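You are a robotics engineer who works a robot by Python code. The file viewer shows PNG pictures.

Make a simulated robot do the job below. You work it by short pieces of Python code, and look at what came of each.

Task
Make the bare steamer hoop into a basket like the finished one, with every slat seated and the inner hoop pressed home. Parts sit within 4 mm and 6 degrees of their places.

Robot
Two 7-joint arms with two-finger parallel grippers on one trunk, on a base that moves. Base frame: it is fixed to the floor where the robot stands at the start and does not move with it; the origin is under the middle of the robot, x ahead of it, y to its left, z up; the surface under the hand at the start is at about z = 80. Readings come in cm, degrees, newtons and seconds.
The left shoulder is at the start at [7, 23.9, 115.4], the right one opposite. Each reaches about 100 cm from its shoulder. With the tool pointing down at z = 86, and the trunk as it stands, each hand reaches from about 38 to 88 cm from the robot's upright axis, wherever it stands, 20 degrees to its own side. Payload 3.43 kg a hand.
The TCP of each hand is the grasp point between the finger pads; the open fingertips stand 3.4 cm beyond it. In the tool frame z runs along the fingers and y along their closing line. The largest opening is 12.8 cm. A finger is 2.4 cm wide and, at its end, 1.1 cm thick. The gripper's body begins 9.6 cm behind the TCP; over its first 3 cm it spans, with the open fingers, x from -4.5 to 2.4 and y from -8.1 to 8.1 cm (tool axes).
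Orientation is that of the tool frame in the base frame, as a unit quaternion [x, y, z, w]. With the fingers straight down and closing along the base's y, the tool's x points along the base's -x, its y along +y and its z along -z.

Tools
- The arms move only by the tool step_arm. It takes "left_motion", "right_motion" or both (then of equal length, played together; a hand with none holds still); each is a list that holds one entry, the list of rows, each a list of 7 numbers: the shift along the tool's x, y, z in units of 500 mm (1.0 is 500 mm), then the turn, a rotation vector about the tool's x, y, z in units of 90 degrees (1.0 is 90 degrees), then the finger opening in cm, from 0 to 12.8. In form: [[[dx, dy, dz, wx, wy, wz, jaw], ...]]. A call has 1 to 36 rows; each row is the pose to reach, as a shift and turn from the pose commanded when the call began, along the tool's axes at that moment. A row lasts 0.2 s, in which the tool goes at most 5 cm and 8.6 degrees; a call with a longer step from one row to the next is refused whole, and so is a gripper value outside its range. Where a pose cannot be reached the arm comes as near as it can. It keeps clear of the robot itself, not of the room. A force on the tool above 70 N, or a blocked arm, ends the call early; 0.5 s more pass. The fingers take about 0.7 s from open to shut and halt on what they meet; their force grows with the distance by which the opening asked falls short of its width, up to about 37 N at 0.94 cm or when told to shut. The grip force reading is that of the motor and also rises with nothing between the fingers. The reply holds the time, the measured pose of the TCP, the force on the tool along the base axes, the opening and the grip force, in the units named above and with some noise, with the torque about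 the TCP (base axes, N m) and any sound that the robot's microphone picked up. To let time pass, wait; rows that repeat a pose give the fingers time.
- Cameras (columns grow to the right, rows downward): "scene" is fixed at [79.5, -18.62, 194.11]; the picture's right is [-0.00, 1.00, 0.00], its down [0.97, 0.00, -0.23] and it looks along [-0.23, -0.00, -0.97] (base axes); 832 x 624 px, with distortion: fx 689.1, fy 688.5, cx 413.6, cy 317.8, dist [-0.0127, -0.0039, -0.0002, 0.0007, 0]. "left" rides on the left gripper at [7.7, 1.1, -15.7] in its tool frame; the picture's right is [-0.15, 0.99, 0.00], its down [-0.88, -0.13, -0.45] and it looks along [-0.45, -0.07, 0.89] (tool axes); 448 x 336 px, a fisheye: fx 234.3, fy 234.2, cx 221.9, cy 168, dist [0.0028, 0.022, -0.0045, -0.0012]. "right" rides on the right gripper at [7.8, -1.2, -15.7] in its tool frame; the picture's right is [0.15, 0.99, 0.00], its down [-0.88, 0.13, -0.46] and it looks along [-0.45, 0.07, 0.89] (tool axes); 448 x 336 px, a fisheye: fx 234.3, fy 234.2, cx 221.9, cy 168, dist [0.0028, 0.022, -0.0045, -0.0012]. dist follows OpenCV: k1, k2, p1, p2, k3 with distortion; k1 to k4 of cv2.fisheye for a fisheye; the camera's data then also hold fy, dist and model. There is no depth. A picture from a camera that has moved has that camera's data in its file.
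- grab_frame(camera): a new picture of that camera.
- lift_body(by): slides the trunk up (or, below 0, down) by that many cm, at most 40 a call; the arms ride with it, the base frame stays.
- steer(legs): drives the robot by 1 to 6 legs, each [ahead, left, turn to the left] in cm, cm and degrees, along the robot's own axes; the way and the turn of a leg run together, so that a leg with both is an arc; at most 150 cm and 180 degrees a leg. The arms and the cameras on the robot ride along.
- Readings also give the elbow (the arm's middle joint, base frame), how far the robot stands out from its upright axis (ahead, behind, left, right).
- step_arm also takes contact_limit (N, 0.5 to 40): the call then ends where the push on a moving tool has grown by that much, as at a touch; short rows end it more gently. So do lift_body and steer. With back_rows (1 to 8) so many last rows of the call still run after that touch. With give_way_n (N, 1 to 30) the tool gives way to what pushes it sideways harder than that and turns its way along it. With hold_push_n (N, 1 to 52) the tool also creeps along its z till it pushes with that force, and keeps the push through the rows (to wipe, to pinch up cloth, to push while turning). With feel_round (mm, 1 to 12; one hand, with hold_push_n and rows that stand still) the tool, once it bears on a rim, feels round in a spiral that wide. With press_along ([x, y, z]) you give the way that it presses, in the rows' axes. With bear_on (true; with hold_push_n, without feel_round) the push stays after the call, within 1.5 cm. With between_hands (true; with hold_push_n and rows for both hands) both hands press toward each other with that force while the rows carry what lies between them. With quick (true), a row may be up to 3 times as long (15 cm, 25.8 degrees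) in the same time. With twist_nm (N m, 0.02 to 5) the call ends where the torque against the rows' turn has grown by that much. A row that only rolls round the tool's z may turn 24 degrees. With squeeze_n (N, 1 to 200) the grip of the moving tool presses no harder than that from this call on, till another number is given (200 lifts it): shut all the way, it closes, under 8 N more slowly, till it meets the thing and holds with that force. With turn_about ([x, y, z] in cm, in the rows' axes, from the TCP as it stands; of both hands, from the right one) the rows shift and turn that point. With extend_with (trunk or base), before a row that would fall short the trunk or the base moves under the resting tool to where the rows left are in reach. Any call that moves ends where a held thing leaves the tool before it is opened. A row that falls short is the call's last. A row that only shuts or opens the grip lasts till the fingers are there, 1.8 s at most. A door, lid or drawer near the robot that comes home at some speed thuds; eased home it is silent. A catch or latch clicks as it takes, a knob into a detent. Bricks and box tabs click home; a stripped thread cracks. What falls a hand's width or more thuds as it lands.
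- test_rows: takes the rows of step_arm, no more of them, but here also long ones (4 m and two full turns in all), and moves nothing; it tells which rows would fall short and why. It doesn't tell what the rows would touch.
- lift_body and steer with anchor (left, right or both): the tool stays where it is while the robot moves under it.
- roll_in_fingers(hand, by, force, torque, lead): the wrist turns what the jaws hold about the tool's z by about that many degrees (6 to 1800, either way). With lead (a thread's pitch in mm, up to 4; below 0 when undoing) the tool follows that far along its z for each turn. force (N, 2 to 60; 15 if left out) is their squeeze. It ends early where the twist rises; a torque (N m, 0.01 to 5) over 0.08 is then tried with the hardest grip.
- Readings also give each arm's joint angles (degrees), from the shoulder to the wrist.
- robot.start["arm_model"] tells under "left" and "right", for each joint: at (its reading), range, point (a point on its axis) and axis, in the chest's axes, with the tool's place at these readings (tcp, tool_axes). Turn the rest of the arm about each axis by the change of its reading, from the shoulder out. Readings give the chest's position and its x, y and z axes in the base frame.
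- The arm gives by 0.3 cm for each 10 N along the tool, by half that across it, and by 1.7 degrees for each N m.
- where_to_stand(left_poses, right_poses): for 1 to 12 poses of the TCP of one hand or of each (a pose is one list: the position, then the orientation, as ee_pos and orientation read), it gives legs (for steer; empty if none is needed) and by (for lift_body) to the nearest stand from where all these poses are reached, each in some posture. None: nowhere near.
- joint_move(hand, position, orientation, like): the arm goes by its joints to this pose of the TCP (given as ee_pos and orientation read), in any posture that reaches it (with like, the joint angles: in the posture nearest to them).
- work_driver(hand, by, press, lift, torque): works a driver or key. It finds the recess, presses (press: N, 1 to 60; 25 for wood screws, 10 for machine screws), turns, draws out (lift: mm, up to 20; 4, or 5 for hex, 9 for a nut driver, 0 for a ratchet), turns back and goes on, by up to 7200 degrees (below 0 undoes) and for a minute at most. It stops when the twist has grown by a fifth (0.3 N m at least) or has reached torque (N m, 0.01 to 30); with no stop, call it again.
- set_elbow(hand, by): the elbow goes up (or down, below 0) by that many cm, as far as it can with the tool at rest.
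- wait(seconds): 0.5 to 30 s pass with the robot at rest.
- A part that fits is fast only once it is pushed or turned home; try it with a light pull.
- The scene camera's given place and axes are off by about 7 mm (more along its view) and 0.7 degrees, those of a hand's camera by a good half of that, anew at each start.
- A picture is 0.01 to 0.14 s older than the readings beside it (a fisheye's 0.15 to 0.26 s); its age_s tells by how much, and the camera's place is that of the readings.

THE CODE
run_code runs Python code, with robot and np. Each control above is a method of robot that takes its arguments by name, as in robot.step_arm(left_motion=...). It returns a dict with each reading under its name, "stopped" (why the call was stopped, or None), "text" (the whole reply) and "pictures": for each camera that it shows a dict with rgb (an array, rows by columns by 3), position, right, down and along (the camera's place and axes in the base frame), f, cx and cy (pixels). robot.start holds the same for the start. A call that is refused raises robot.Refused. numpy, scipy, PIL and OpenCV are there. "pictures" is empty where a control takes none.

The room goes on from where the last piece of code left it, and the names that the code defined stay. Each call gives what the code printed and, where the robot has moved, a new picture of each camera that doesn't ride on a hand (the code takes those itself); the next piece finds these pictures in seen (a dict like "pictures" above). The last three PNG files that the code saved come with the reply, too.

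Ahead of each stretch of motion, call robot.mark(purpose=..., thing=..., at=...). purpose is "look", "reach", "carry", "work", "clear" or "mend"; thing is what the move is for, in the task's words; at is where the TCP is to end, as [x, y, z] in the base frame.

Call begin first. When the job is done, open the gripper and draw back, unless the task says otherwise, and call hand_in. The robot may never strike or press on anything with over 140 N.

Request:
begin()

```text
The code runs in /workdir/runs/start0.
time_s: 0.0
left_ee_pos: [50.32, 13.95, 115.97]
left_orientation: [0.001, 1.0, 0.0, 0.0]
left_wrist_force: [-0.7, -0.2, 0.1]
left_moment: [-0.01, 0.0, -0.01]
left_finger_gap: 12.8
left_grasp_force: 0.1
left_joint angles: [103.3, 32.0, -67.5, 109.2, -68.2, 113.2, -96.0]
left_elbow: [43.58, 44.31, 125.38]
right_ee_pos: [48.61, -35.52, 109.48]
right_orientation: [0.0, 1.0, -0.001, 0.0]
right_wrist_force: [-0.7, -0.5, -0.2]
right_moment: [0.0, -0.03, -0.02]
right_finger_gap: 12.79
right_grasp_force: 0.1
right_joint angles: [93.0, 60.6, -63.3, 116.7, -74.6, 115.2, -120.1]
right_elbow: [30.28, -59.75, 118.12]
trunk travel left (down, up): [-63.4, 30.6]
robot x, y, heading: [0.09, -0.13, 0.1]
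stands out: [55.1, 29.9, 51.8, 68.1]
chest position: [0.5, -0.13, 115.43]
chest axes: [[1.0, 0.0, -0.0038], [0.0, 1.0, 0.0008], [0.0038, -0.0008, 1.0]]
at 0 s; pictures: scene
```

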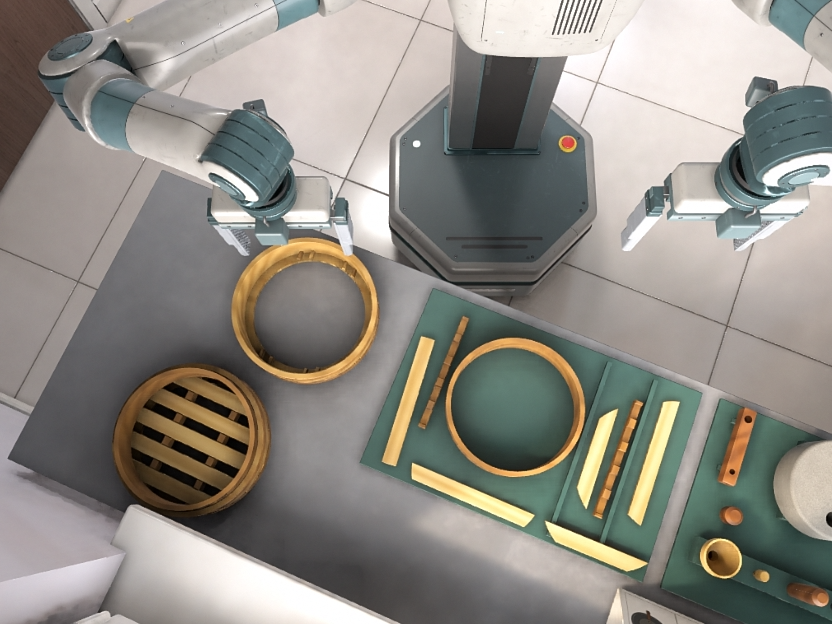

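```python
from PIL import Image
import cv2, os
print(os.getcwd())
print(robot.start.keys())
S=robot.start['pictures']['scene']
print({k:v for k,v in S.items() if k!='rgb'})
def crop(p,box,s,name):
    im=Image.fromarray(p['rgb'] if isinstance(p,dict) else p).crop(box)
    im=im.resize((int(im.width*s),int(im.height*s)),Image.BICUBIC); im.save(name)
fr=[robot.grab_frame(camera='scene') for i in range(8)]
print(fr[0].keys())
avg=np.mean([f['pictures']['scene']['rgb'].astype(float) for f in fr],0).round().astype(np.uint8)
S0=dict(S); S0['rgb']=avg
crop(S0,(100,220,400,530),4,'a.png')
crop(S0,(350,280,720,590),3.5,'b.png')
L=robot.grab_frame(camera='left')['pictures']['left'];R=robot.grab_frame(camera='right')['pictures']['right']
Image.fromarray(np.hstack([L['rgb'],R['rgb']])).resize((1792,672),Image.BICUBIC).save('c.png')
print({k:v for k,v in L.items() if k!='rgb'})
print({k:v for k,v in R.items() if k!='rgb'})
print(robot.start['arm_model'])
```

```text
/workdir/runs/start0
dict_keys(['stopped', 'text', 'time_s', 'left_ee_pos', 'left_orientation', 'left_wrist_force', 'left_moment', 'left_finger_gap', 'left_grasp_force', 'left_joint angles', 'left_elbow', 'right_ee_pos', 'right_orientation', 'right_wrist_force', 'right_moment', 'right_finger_gap', 'right_grasp_force', 'right_joint angles', 'right_elbow', 'trunk travel left (down, up)', 'robot x, y, heading', 'stands out', 'chest position', 'chest axes', 'pictures', 'arm_model'])
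{'position': array([ 79.5 , -18.62, 194.11]), 'right': array([-0.0017,  1.    ,  0.    ]), 'down': array([ 0.973 ,  0.0017, -0.2308]), 'along': array([-2.308e-01, -4.000e-04, -9.730e-01]), 'f': 689.1, 'cx': 413.6, 'cy': 317.8, 'fy': 688.5, 'dist': array([-0.0127, -0.0039, -0.0002,  0.0007,  0.    ]), 'model': 'radial', 'age_s': 0.107}
dict_keys(['stopped', 'text', 'taken', 'pictures'])
{'position': array([ 42.54,  15.2 , 131.58]), 'right': array([ 1.464e-01,  9.892e-01, -7.000e-04]), 'down': array([ 0.8811, -0.13  ,  0.4547]), 'along': array([ 0.4497, -0.0672, -0.8906]), 'f': 234.3, 'cx': 221.9, 'cy': 168.0, 'fy': 234.2, 'dist': array([ 0.0028,  0.022 , -0.0045, -0.0012]), 'model': 'fisheye', 'age_s': 0.219}
{'position': array([ 41.16, -36.63, 125.12]), 'right': array([-1.468e-01,  9.892e-01,  3.000e-04]), 'down': array([0.8808, 0.1305, 0.4552]), 'along': array([ 0.4503,  0.0671, -0.8903]), 'f': 234.3, 'cx': 221.9, 'cy': 168.0, 'fy': 234.2, 'dist': array([ 0.0028,  0.022 , -0.0045, -0.0012]), 'model': 'fisheye', 'age_s': 0.169}
{'left': {'at': [103.3, 31.97, -67.51, 109.2, -68.23, 113.15, -95.97], 'range': [[-66.0, 170.0], [-23.0, 147.0], [-147.0, 147.0], [2.0, 144.0], [-164.0, 164.0], [-115.0, 115.0], [-172.0, 172.0]], 'point': [[6.56, 16.43, 0.05], [6.56, 24.04, 0.04], [17.16, 30.85, 2.58], [43.15, 44.17, 10.11], [47.12, 35.12, 15.49], [49.26, 14.2, 24.53], [49.29, 14.19, 19.03]], 'axis': [[0.0, -1.0, 0.0008], [-0.2338, 0.0008, 0.9723], [-0.8248, -0.5296, -0.1979], [0.4129, -0.3252, -0.8507], [-0.0935, 0.914, -0.3948], [0.9945, 0.1046, 0.0067], [-0.0069, 0.001, 1.0]], 'slides': [False, False, False, False, False, False, False], 'tcp': [49.42, 14.17, 0.93], 'tool_axes': [[-1.0, -0.0006, -0.0069], [-0.0006, 1.0, -0.001], [0.0069, -0.001, -1.0]]}, 'right': {'at': [93.01,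 60.55, -63.25, 116.68, -74.57, 115.17, -120.09], 'range': [[-66.0, 170.0], [-23.0, 147.0], [-147.0, 147.0], [2.0, 144.0], [-164.0, 164.0], [-115.0, 115.0], [-172.0, 172.0]], 'point': [[6.56, -16.23, 0.08], [6.56, -23.85, 0.08], [12.87, -35.04, 0.45], [30.04, -59.72, 2.91], [37.42, -53.17, 8.32], [47.74, -35.24, 18.1], [47.78, -35.24, 12.6]], 'axis': [[0.0, -1.0, 0.0008], [0.0563, -0.0008, -0.9984], [0.4909, -0.8708, 0.0284], [-0.4416, -0.2206, 0.8697], [0.4507, 0.7836, 0.4276], [-0.8653, 0.5011, -0.0063], [0.0067, -0.001, -1.0]], 'slides': [False, False, False, False, False, False, False], 'tcp': [47.9, -35.26, -5.5], 'tool_axes': [[-1.0, -0.0002, -0.0067], [-0.0002, 1.0, -0.001], [0.0067, -0.001, -1.0]]}}
at 0 s; pictures: a.png, b.png, c.png
```

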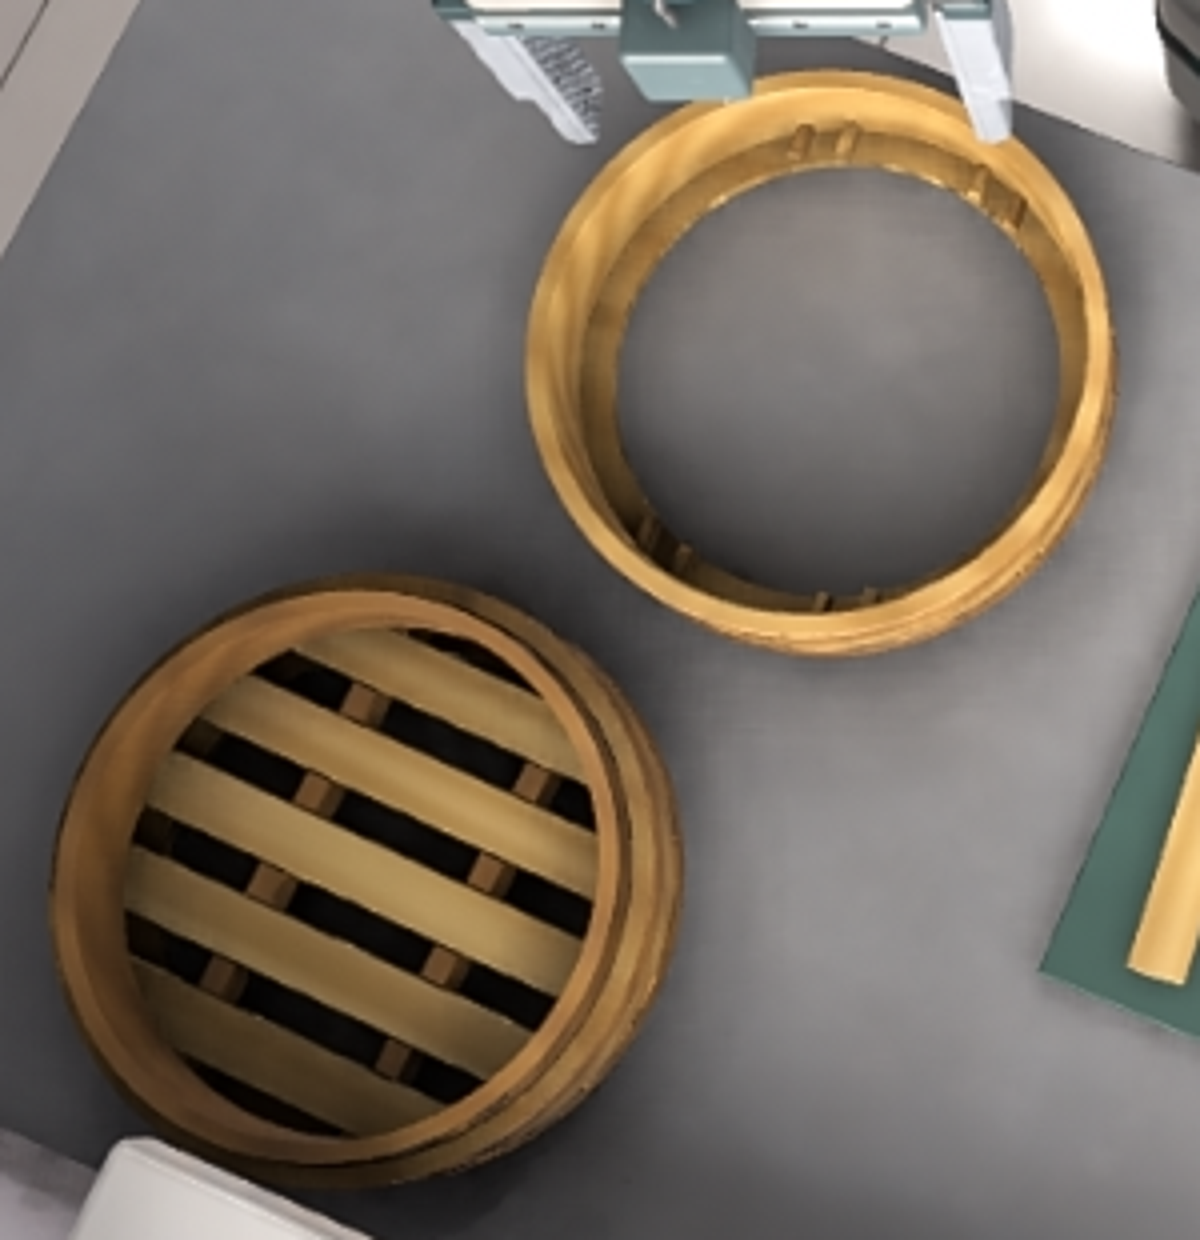

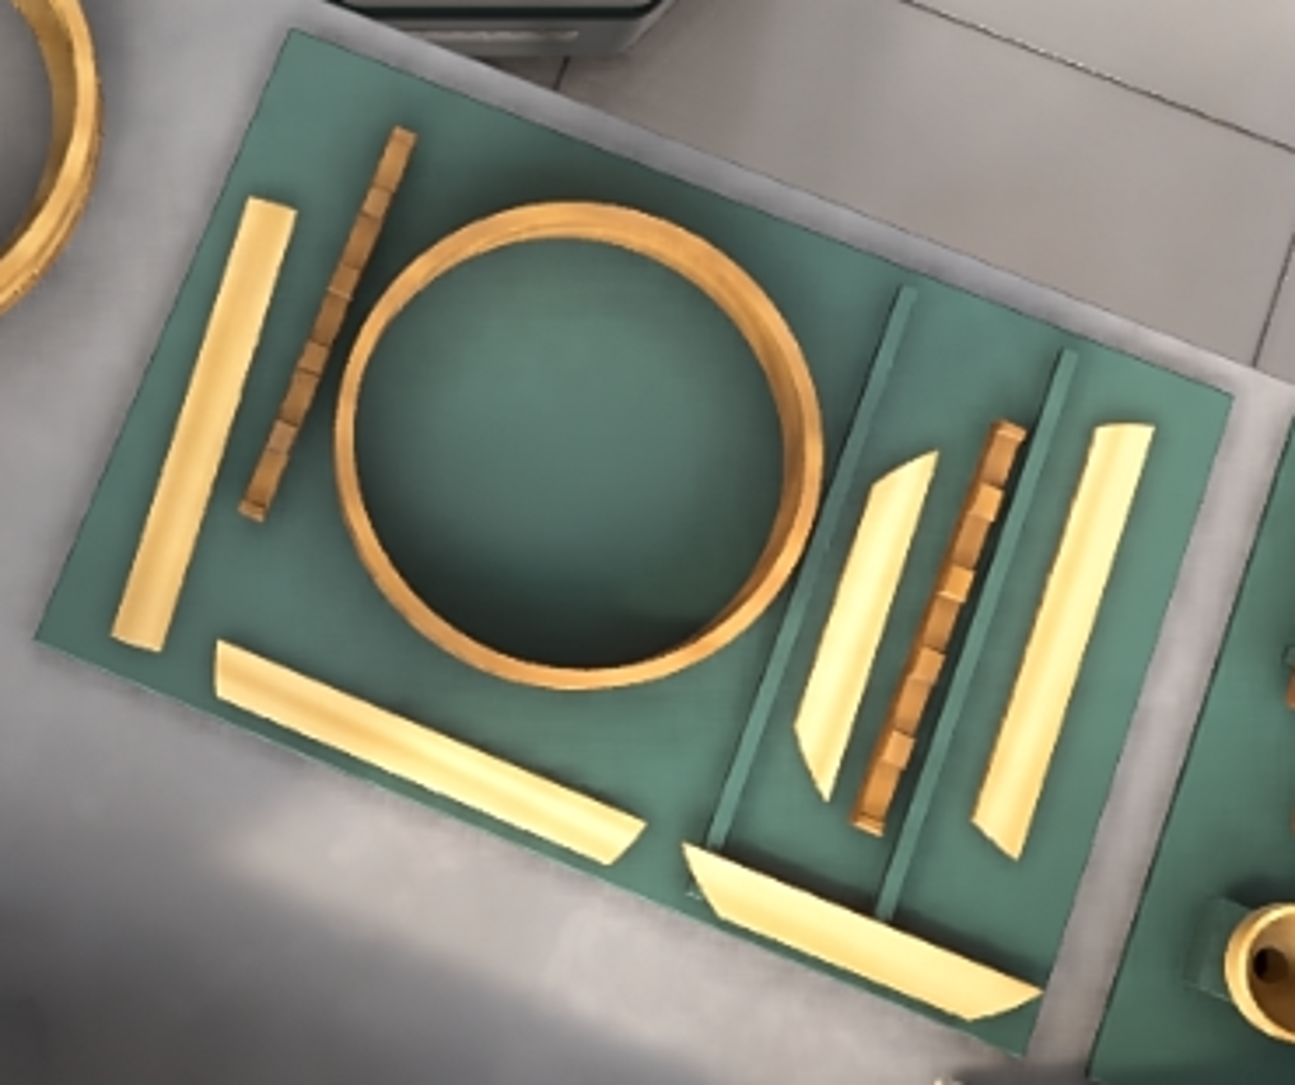

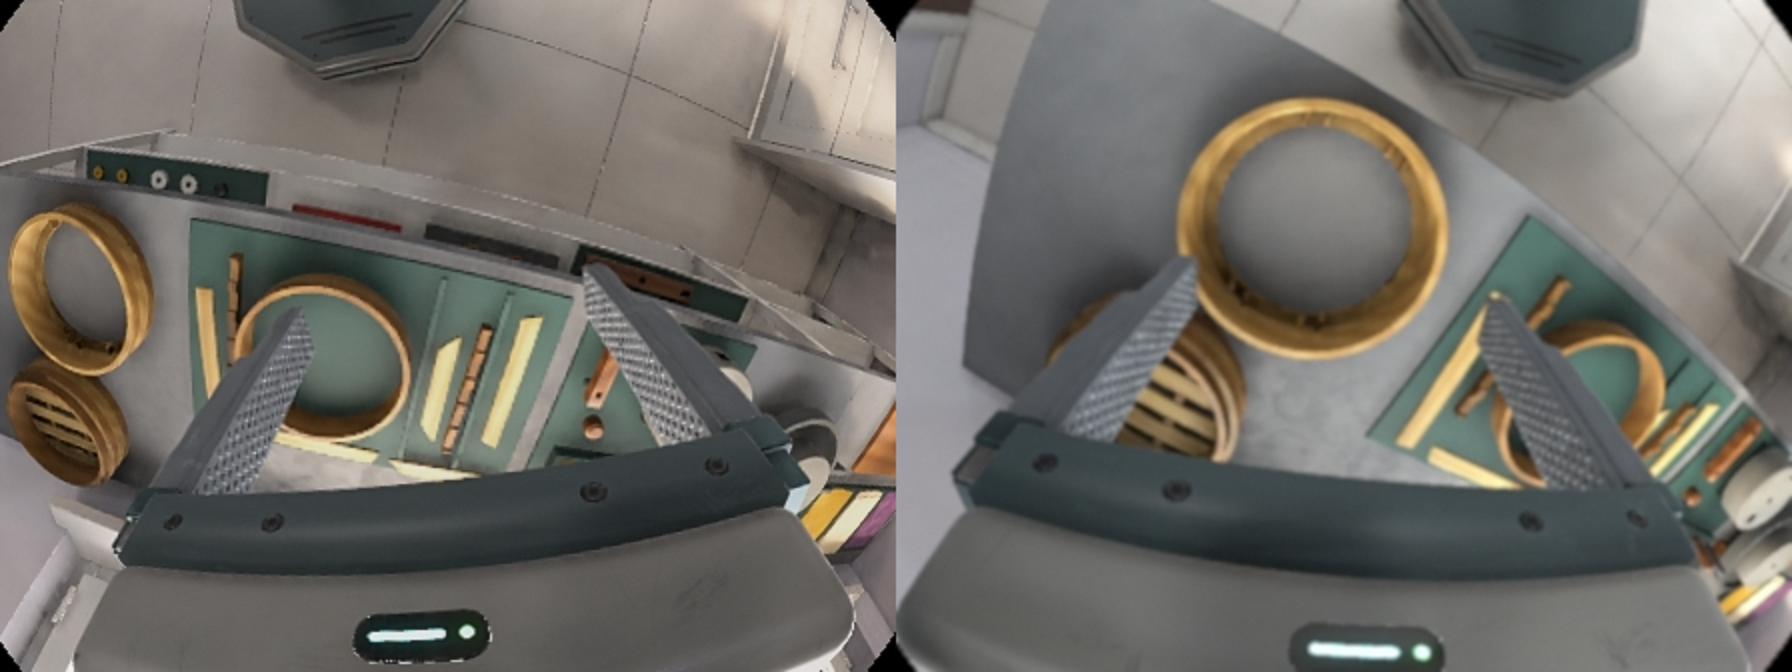

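```python
from scipy.spatial.transform import Rotation as Rot
from scipy.optimize import least_squares
def camR(c): return np.array([c['right'],c['down'],c['along']],float)
def proj(c,P):
    P=np.asarray(P,float); sh=P.shape[:-1]
    Q=(P.reshape(-1,3)-c['position'])@camR(c).T
    d=c['dist']
    if c['model']=='fisheye':
        r=np.hypot(Q[:,0],Q[:,1])+1e-12; th=np.arctan2(r,Q[:,2])
        td=th*(1+d[0]*th**2+d[1]*th**4+d[2]*th**6+d[3]*th**8)
        x=Q[:,0]/r*td; y=Q[:,1]/r*td
    else:
        a=Q[:,0]/Q[:,2]; b=Q[:,1]/Q[:,2]; r2=a*a+b*b
        k=1+d[0]*r2+d[1]*r2**2+d[4]*r2**3
        x=a*k+2*d[2]*a*b+d[3]*(r2+2*a*a); y=b*k+d[2]*(r2+2*b*b)+2*d[3]*a*b
    return np.stack([c['f']*x+c['cx'],c['fy']*y+c['cy']],-1).reshape(sh+(2,))
def ray(c,uv):
    uv=np.asarray(uv,float).reshape(-1,2)
    x=(uv[:,0]-c['cx'])/c['f']; y=(uv[:,1]-c['cy'])/c['fy']; d=c['dist']
    if c['model']=='fisheye':
        td=np.hypot(x,y)+1e-12; th=td.copy()
        for i in range(20): th=td/(1+d[0]*th**2+d[1]*th**4+d[2]*th**6+d[3]*th**8)
        v=np.stack([np.sin(th)*x/td,np.sin(th)*y/td,np.cos(th)],-1)
    else:
        a=x.copy();b=y.copy()
        for i in range(10):
            r2=a*a+b*b;k=1+d[0]*r2+d[1]*r2**2+d[4]*r2**3
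            a,b=(x-2*d[2]*a*b-d[3]*(r2+2*a*a))/k,(y-d[2]*(r2+2*b*b)-2*d[3]*a*b)/k
        v=np.stack([a,b,np.ones_like(a)],-1); v/=np.linalg.norm(v,axis=1)[:,None]
    return v@camR(c)
def onz(c,uv,z):
    v=ray(c,uv); t=(z-c['position'][2])/v[:,2]
    return c['position']+v*t[:,None]
def tri(obs):
    A=np.zeros((3,3));b=np.zeros(3)
    for c,uv in obs:
        v=ray(c,uv)[0];M=np.eye(3)-np.outer(v,v);A+=M;b+=M@c['position']
    P=np.linalg.solve(A,b)
    return P,[np.round(proj(c,P)-uv,1) for c,uv in obs]
def grab(cam,n=6):
    fr=[robot.grab_frame(camera=cam)['pictures'][cam] for i in range(n)]
    c=dict(fr[-1]); c['rgb']=np.mean([f['rgb'].astype(float) for f in fr],0).round().astype(np.uint8)
    for k in ('position','right','down','along'): c[k]=np.mean([f[k] for f in fr],0)
    return c
def ortho(c,x0,x1,y0,y1,z,s=20):
    xs=np.arange(x0,x1,1/s); ys=np.arange(y0,y1,1/s)
    X,Y=np.meshgrid(xs,ys,indexing='ij')
    uv=proj(c,np.stack([X,Y,np.full_like(X,z)],-1)).astype(np.float32)
    return cv2.remap(c['rgb'],uv[...,0],uv[...,1],cv2.INTER_CUBIC)
def zoom(c,box,s,name=None,lines=[],pts=[],gamma=1.0,grid=10):
    x0,y0,x1,y1=box
    im=cv2.resize(c['rgb'][y0:y1,x0:x1],None,fx=s,fy=s,interpolation=cv2.INTER_CUBIC)
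    if gamma!=1: im=(255*(im/255.)**gamma).astype(np.uint8)
    im=np.ascontiguousarray(im)
    f=lambda uv:((np.asarray(uv)-[x0,y0]+.5)*s-.5)
    if grid:
        for u in range((x0//grid+1)*grid,x1,grid):
            p=int(f([u,0])[0]); cv2.line(im,(p,0),(p,6),(255,255,255),1)
            if u%(2*grid)==0: cv2.putText(im,str(u),(p-12,18),0,.4,(255,255,255),1,cv2.LINE_AA)
        for v in range((y0//grid+1)*grid,y1,grid):
            p=int(f([0,v])[1]); cv2.line(im,(0,p),(6,p),(255,255,255),1)
            if v%(2*grid)==0: cv2.putText(im,str(v),(8,p+4),0,.4,(255,255,255),1,cv2.LINE_AA)
    for P,col in lines:
        cv2.polylines(im,[(f(proj(c,P))*16).astype(np.int32)],False,col,1,cv2.LINE_AA,4)
    for uv in pts:
        p=(f(uv)*16).astype(int); cv2.circle(im,(int(p[0]),int(p[1])),24,(255,0,0),-1,cv2.LINE_AA,4)
    if name: Image.fromarray(im).save(name)
    return im
np.set_printoptions(precision=2,suppress=True,linewidth=150)
S0=grab('scene',12);L0=grab('left',10);R0=grab('right',10)
zoom(S0,(225,230,390,390),8,'a.png',gamma=.7)
zoom(R0,(130,40,290,190),8,'b.png',gamma=.7)
zoom(L0,(85,100,305,250),6,'c.png')
print(L0['position'],R0['position'])
```

```text
[ 42.54  15.2  131.58] [ 41.16 -36.63 125.12]
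at 0 s; pictures: a.png, b.png, c.png
```

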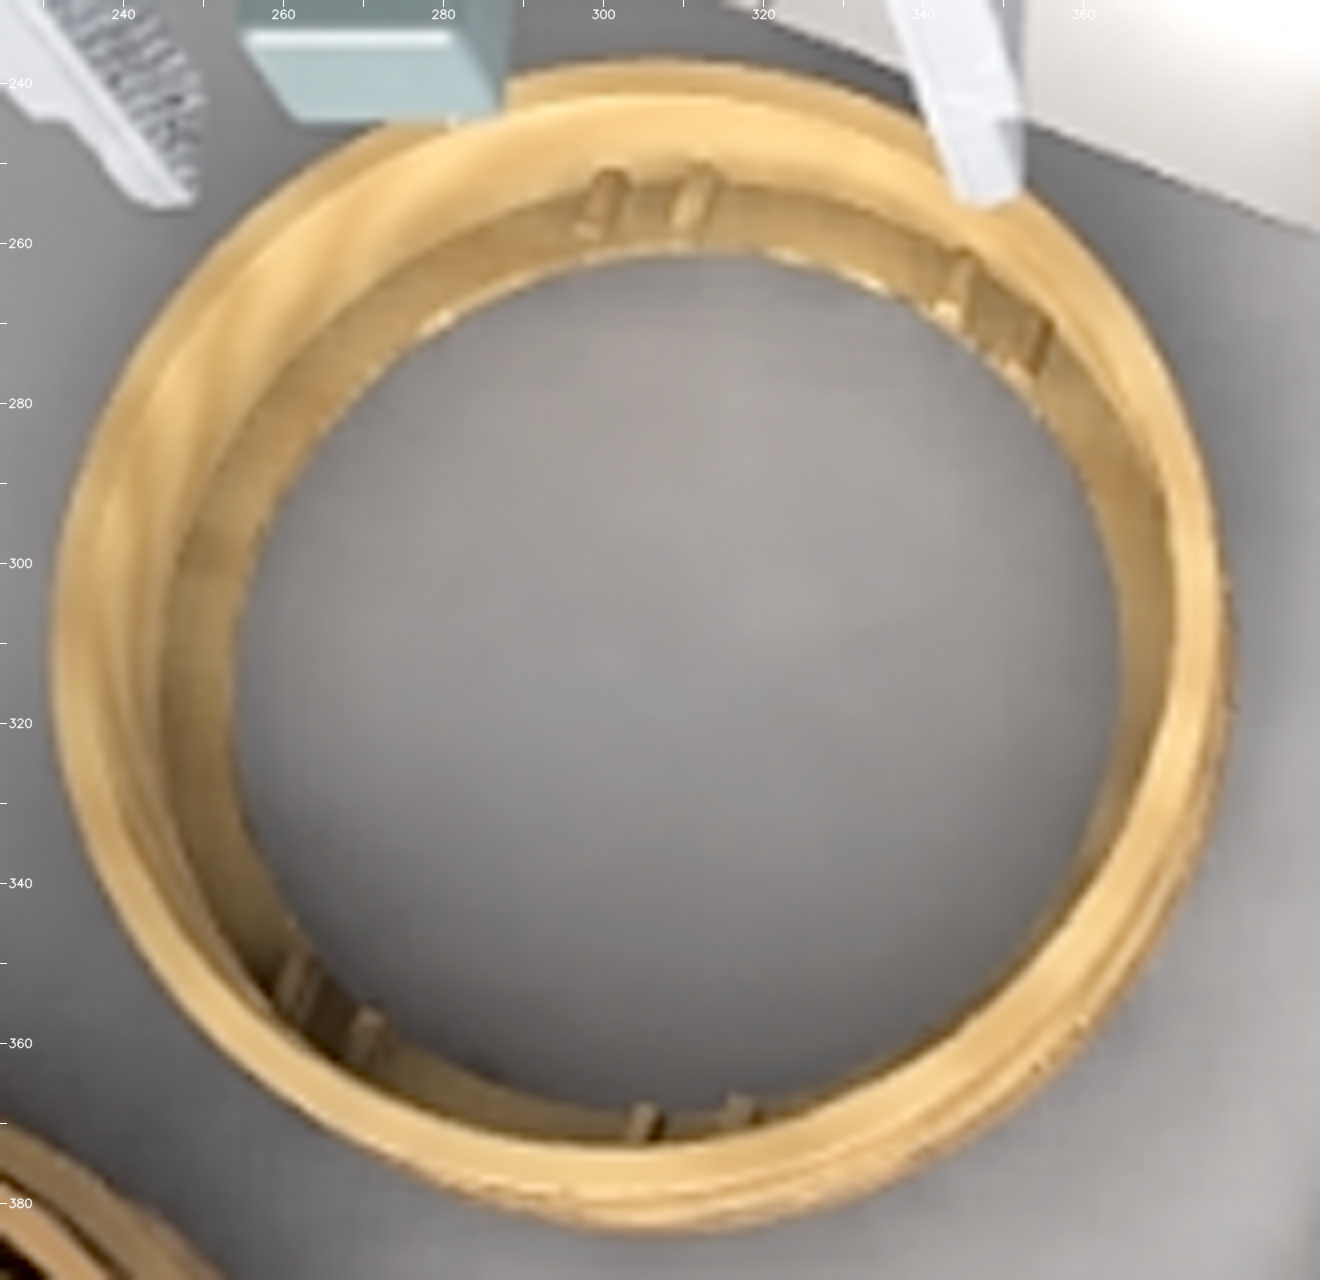

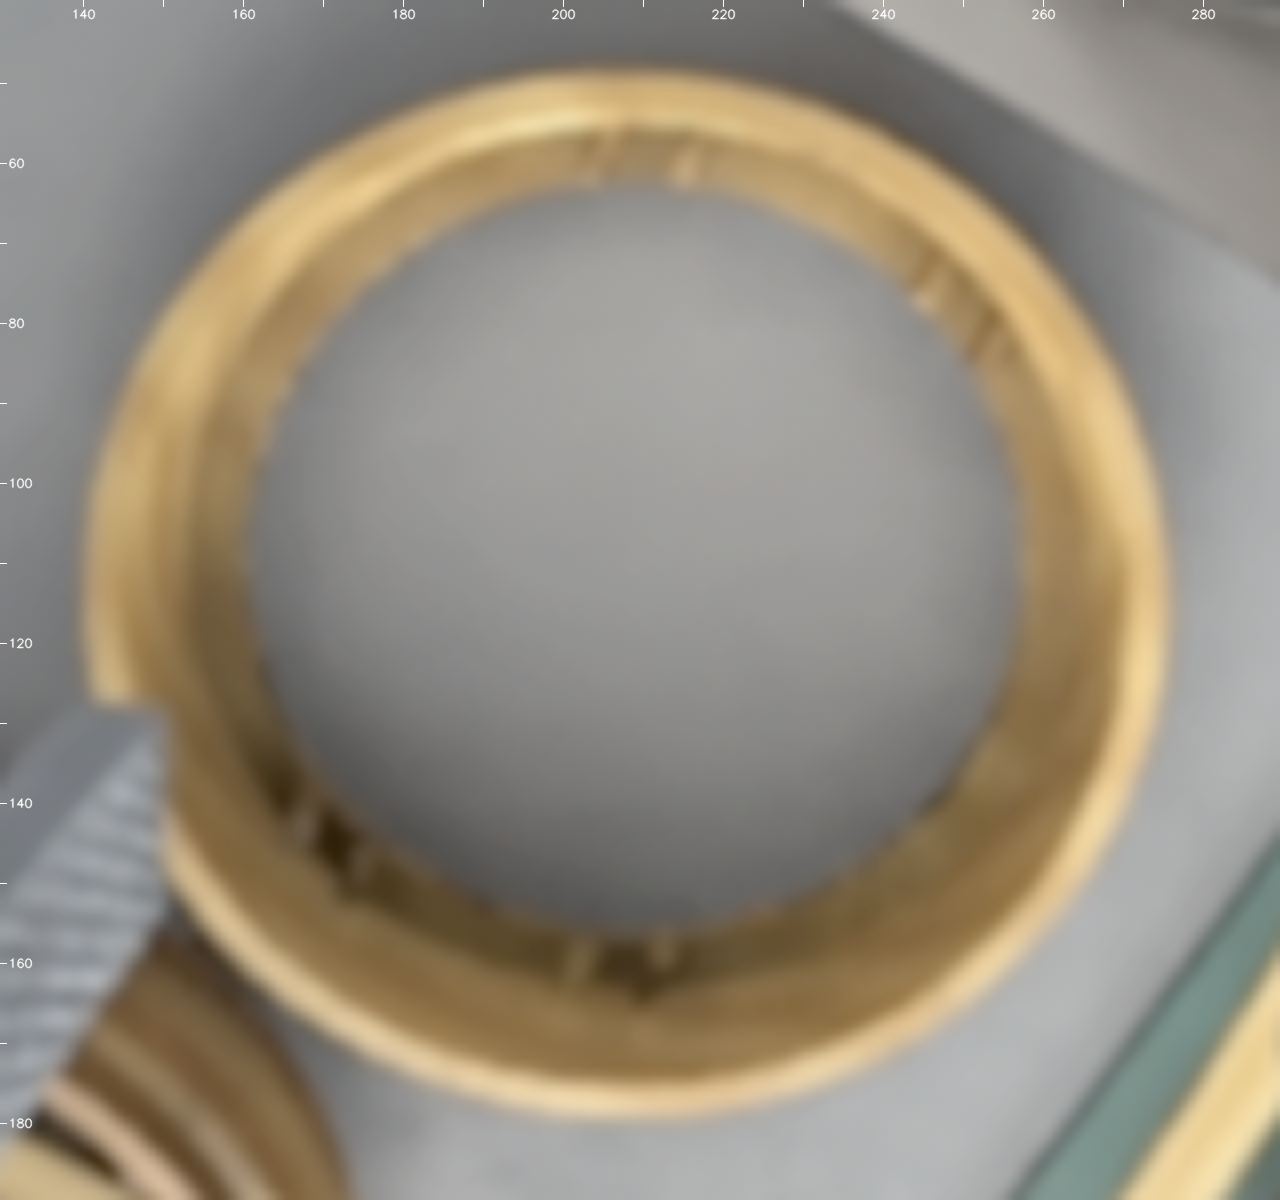

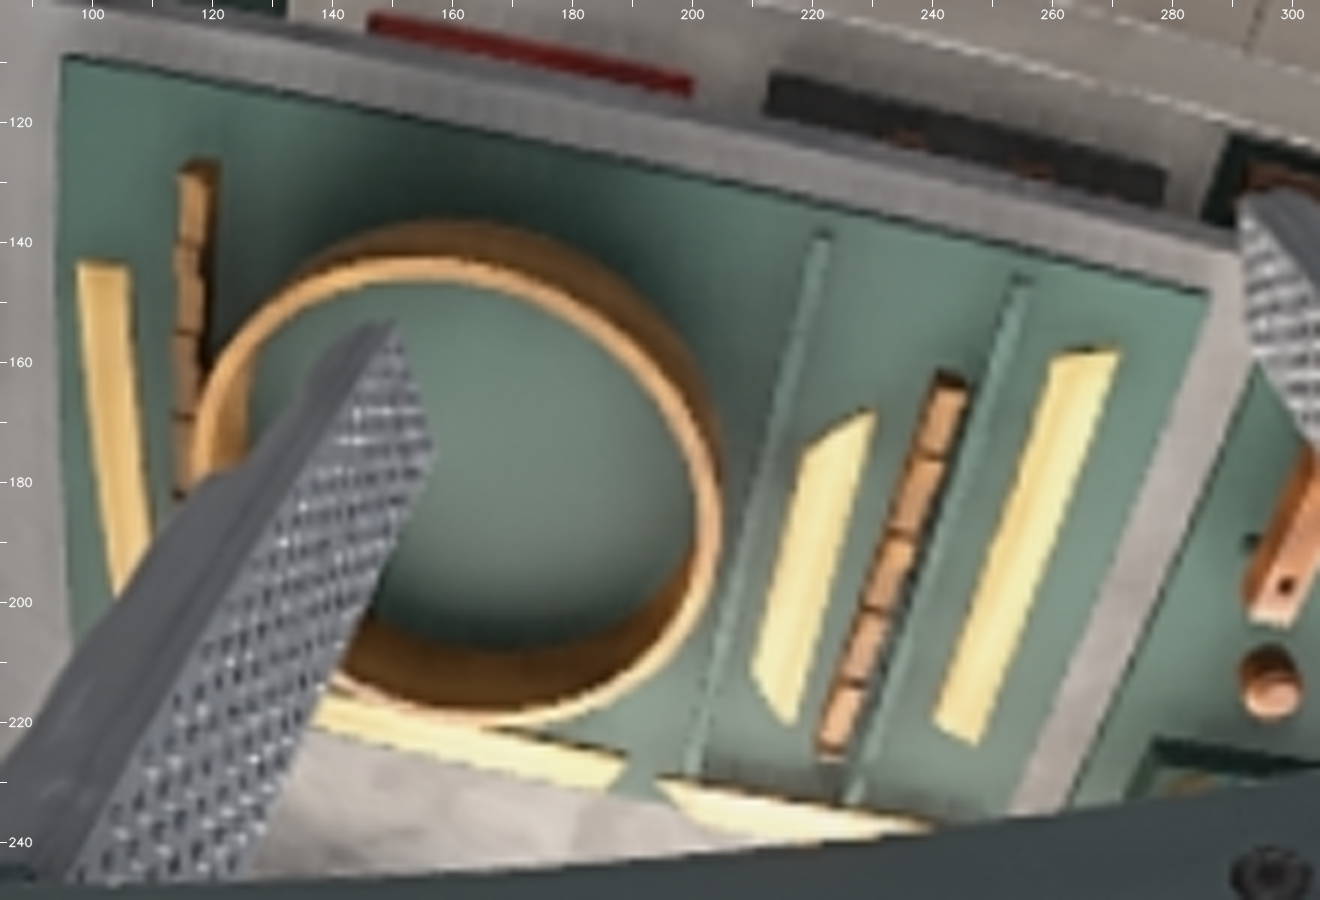

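```python
zoom(S0,(350,280,550,540),5.5,'a.png')
zoom(S0,(530,350,710,590),6,'b.png')
zoom(S0,(105,355,280,525),7.5,'c.png',gamma=.6)
```

```text
at 0 s; pictures: a.png, b.png, c.png
```

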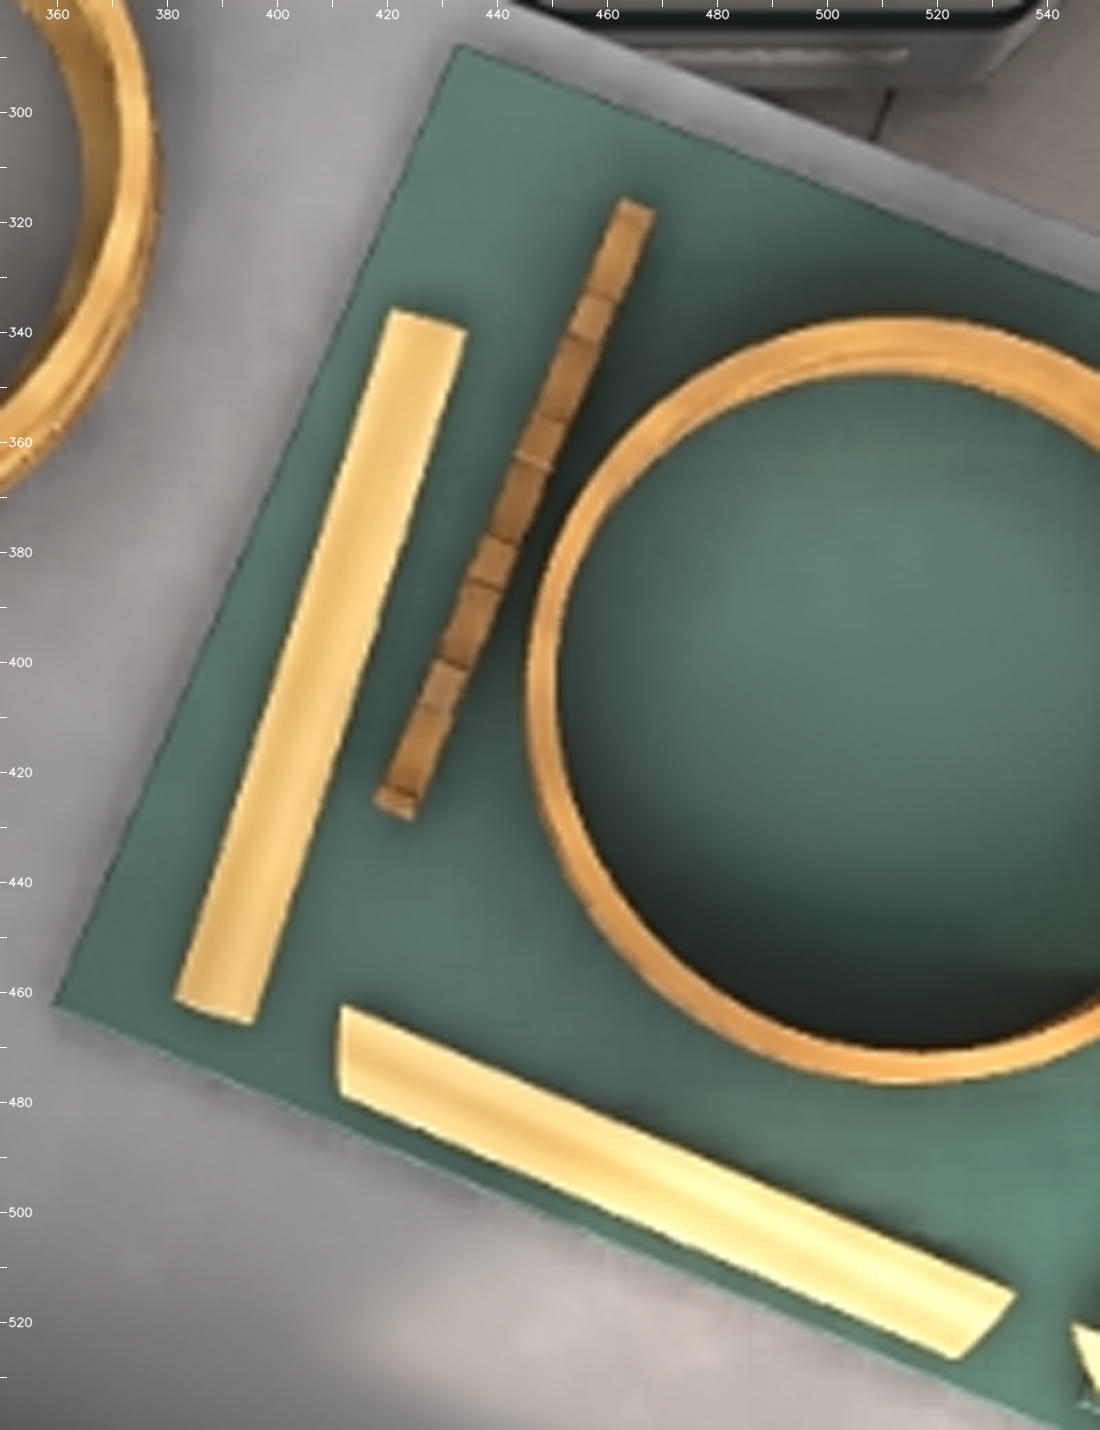

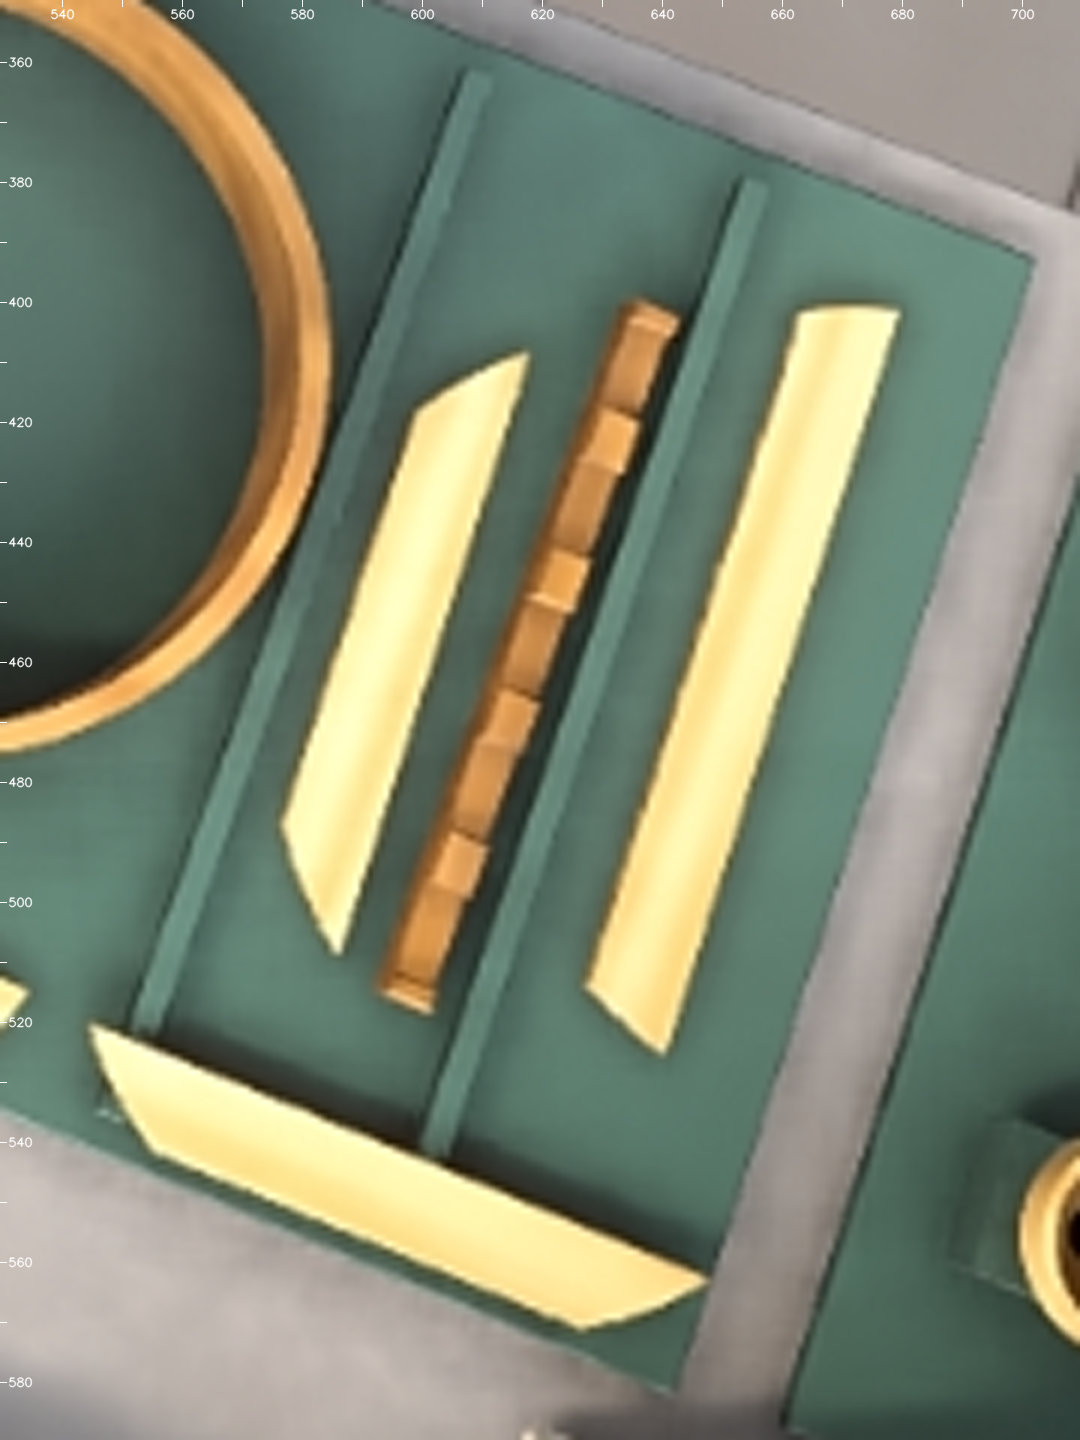

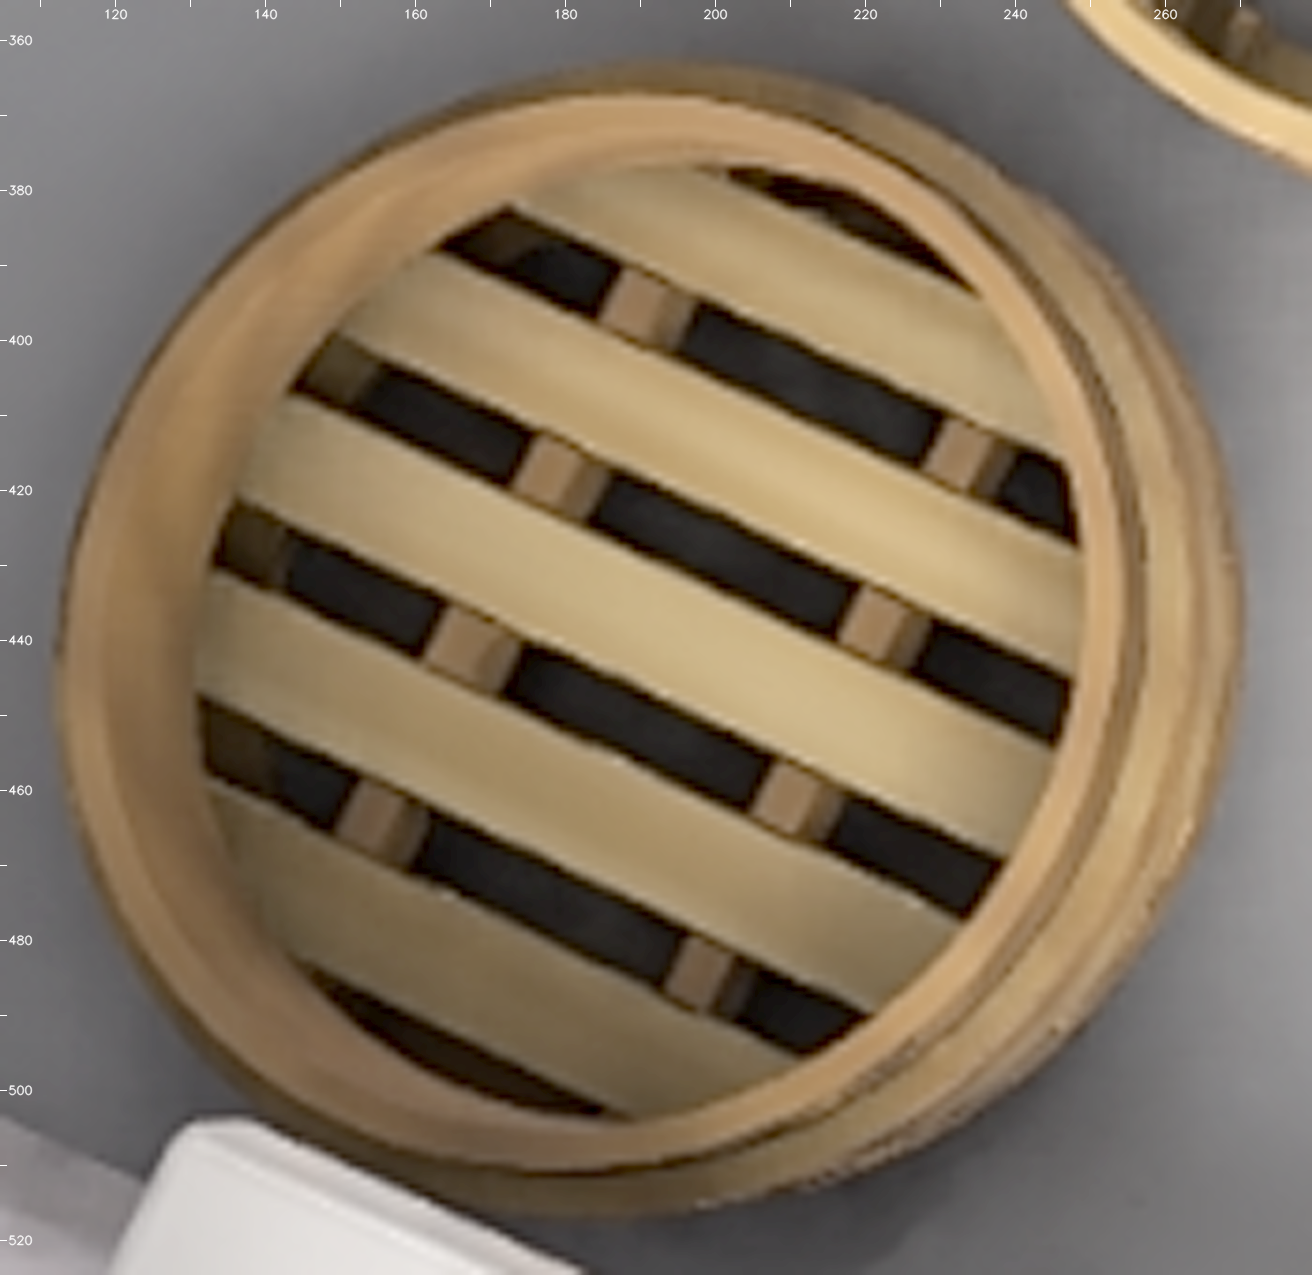

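```python
zoom(R0,(225,95,425,255),6.5,'a.png')
zoom(L0,(0,90,120,250),8,'b.png',gamma=.7)
zoom(R0,(20,130,190,240),7,'c.png',gamma=.7)
```

```text
at 0 s; pictures: a.png, b.png, c.png
```

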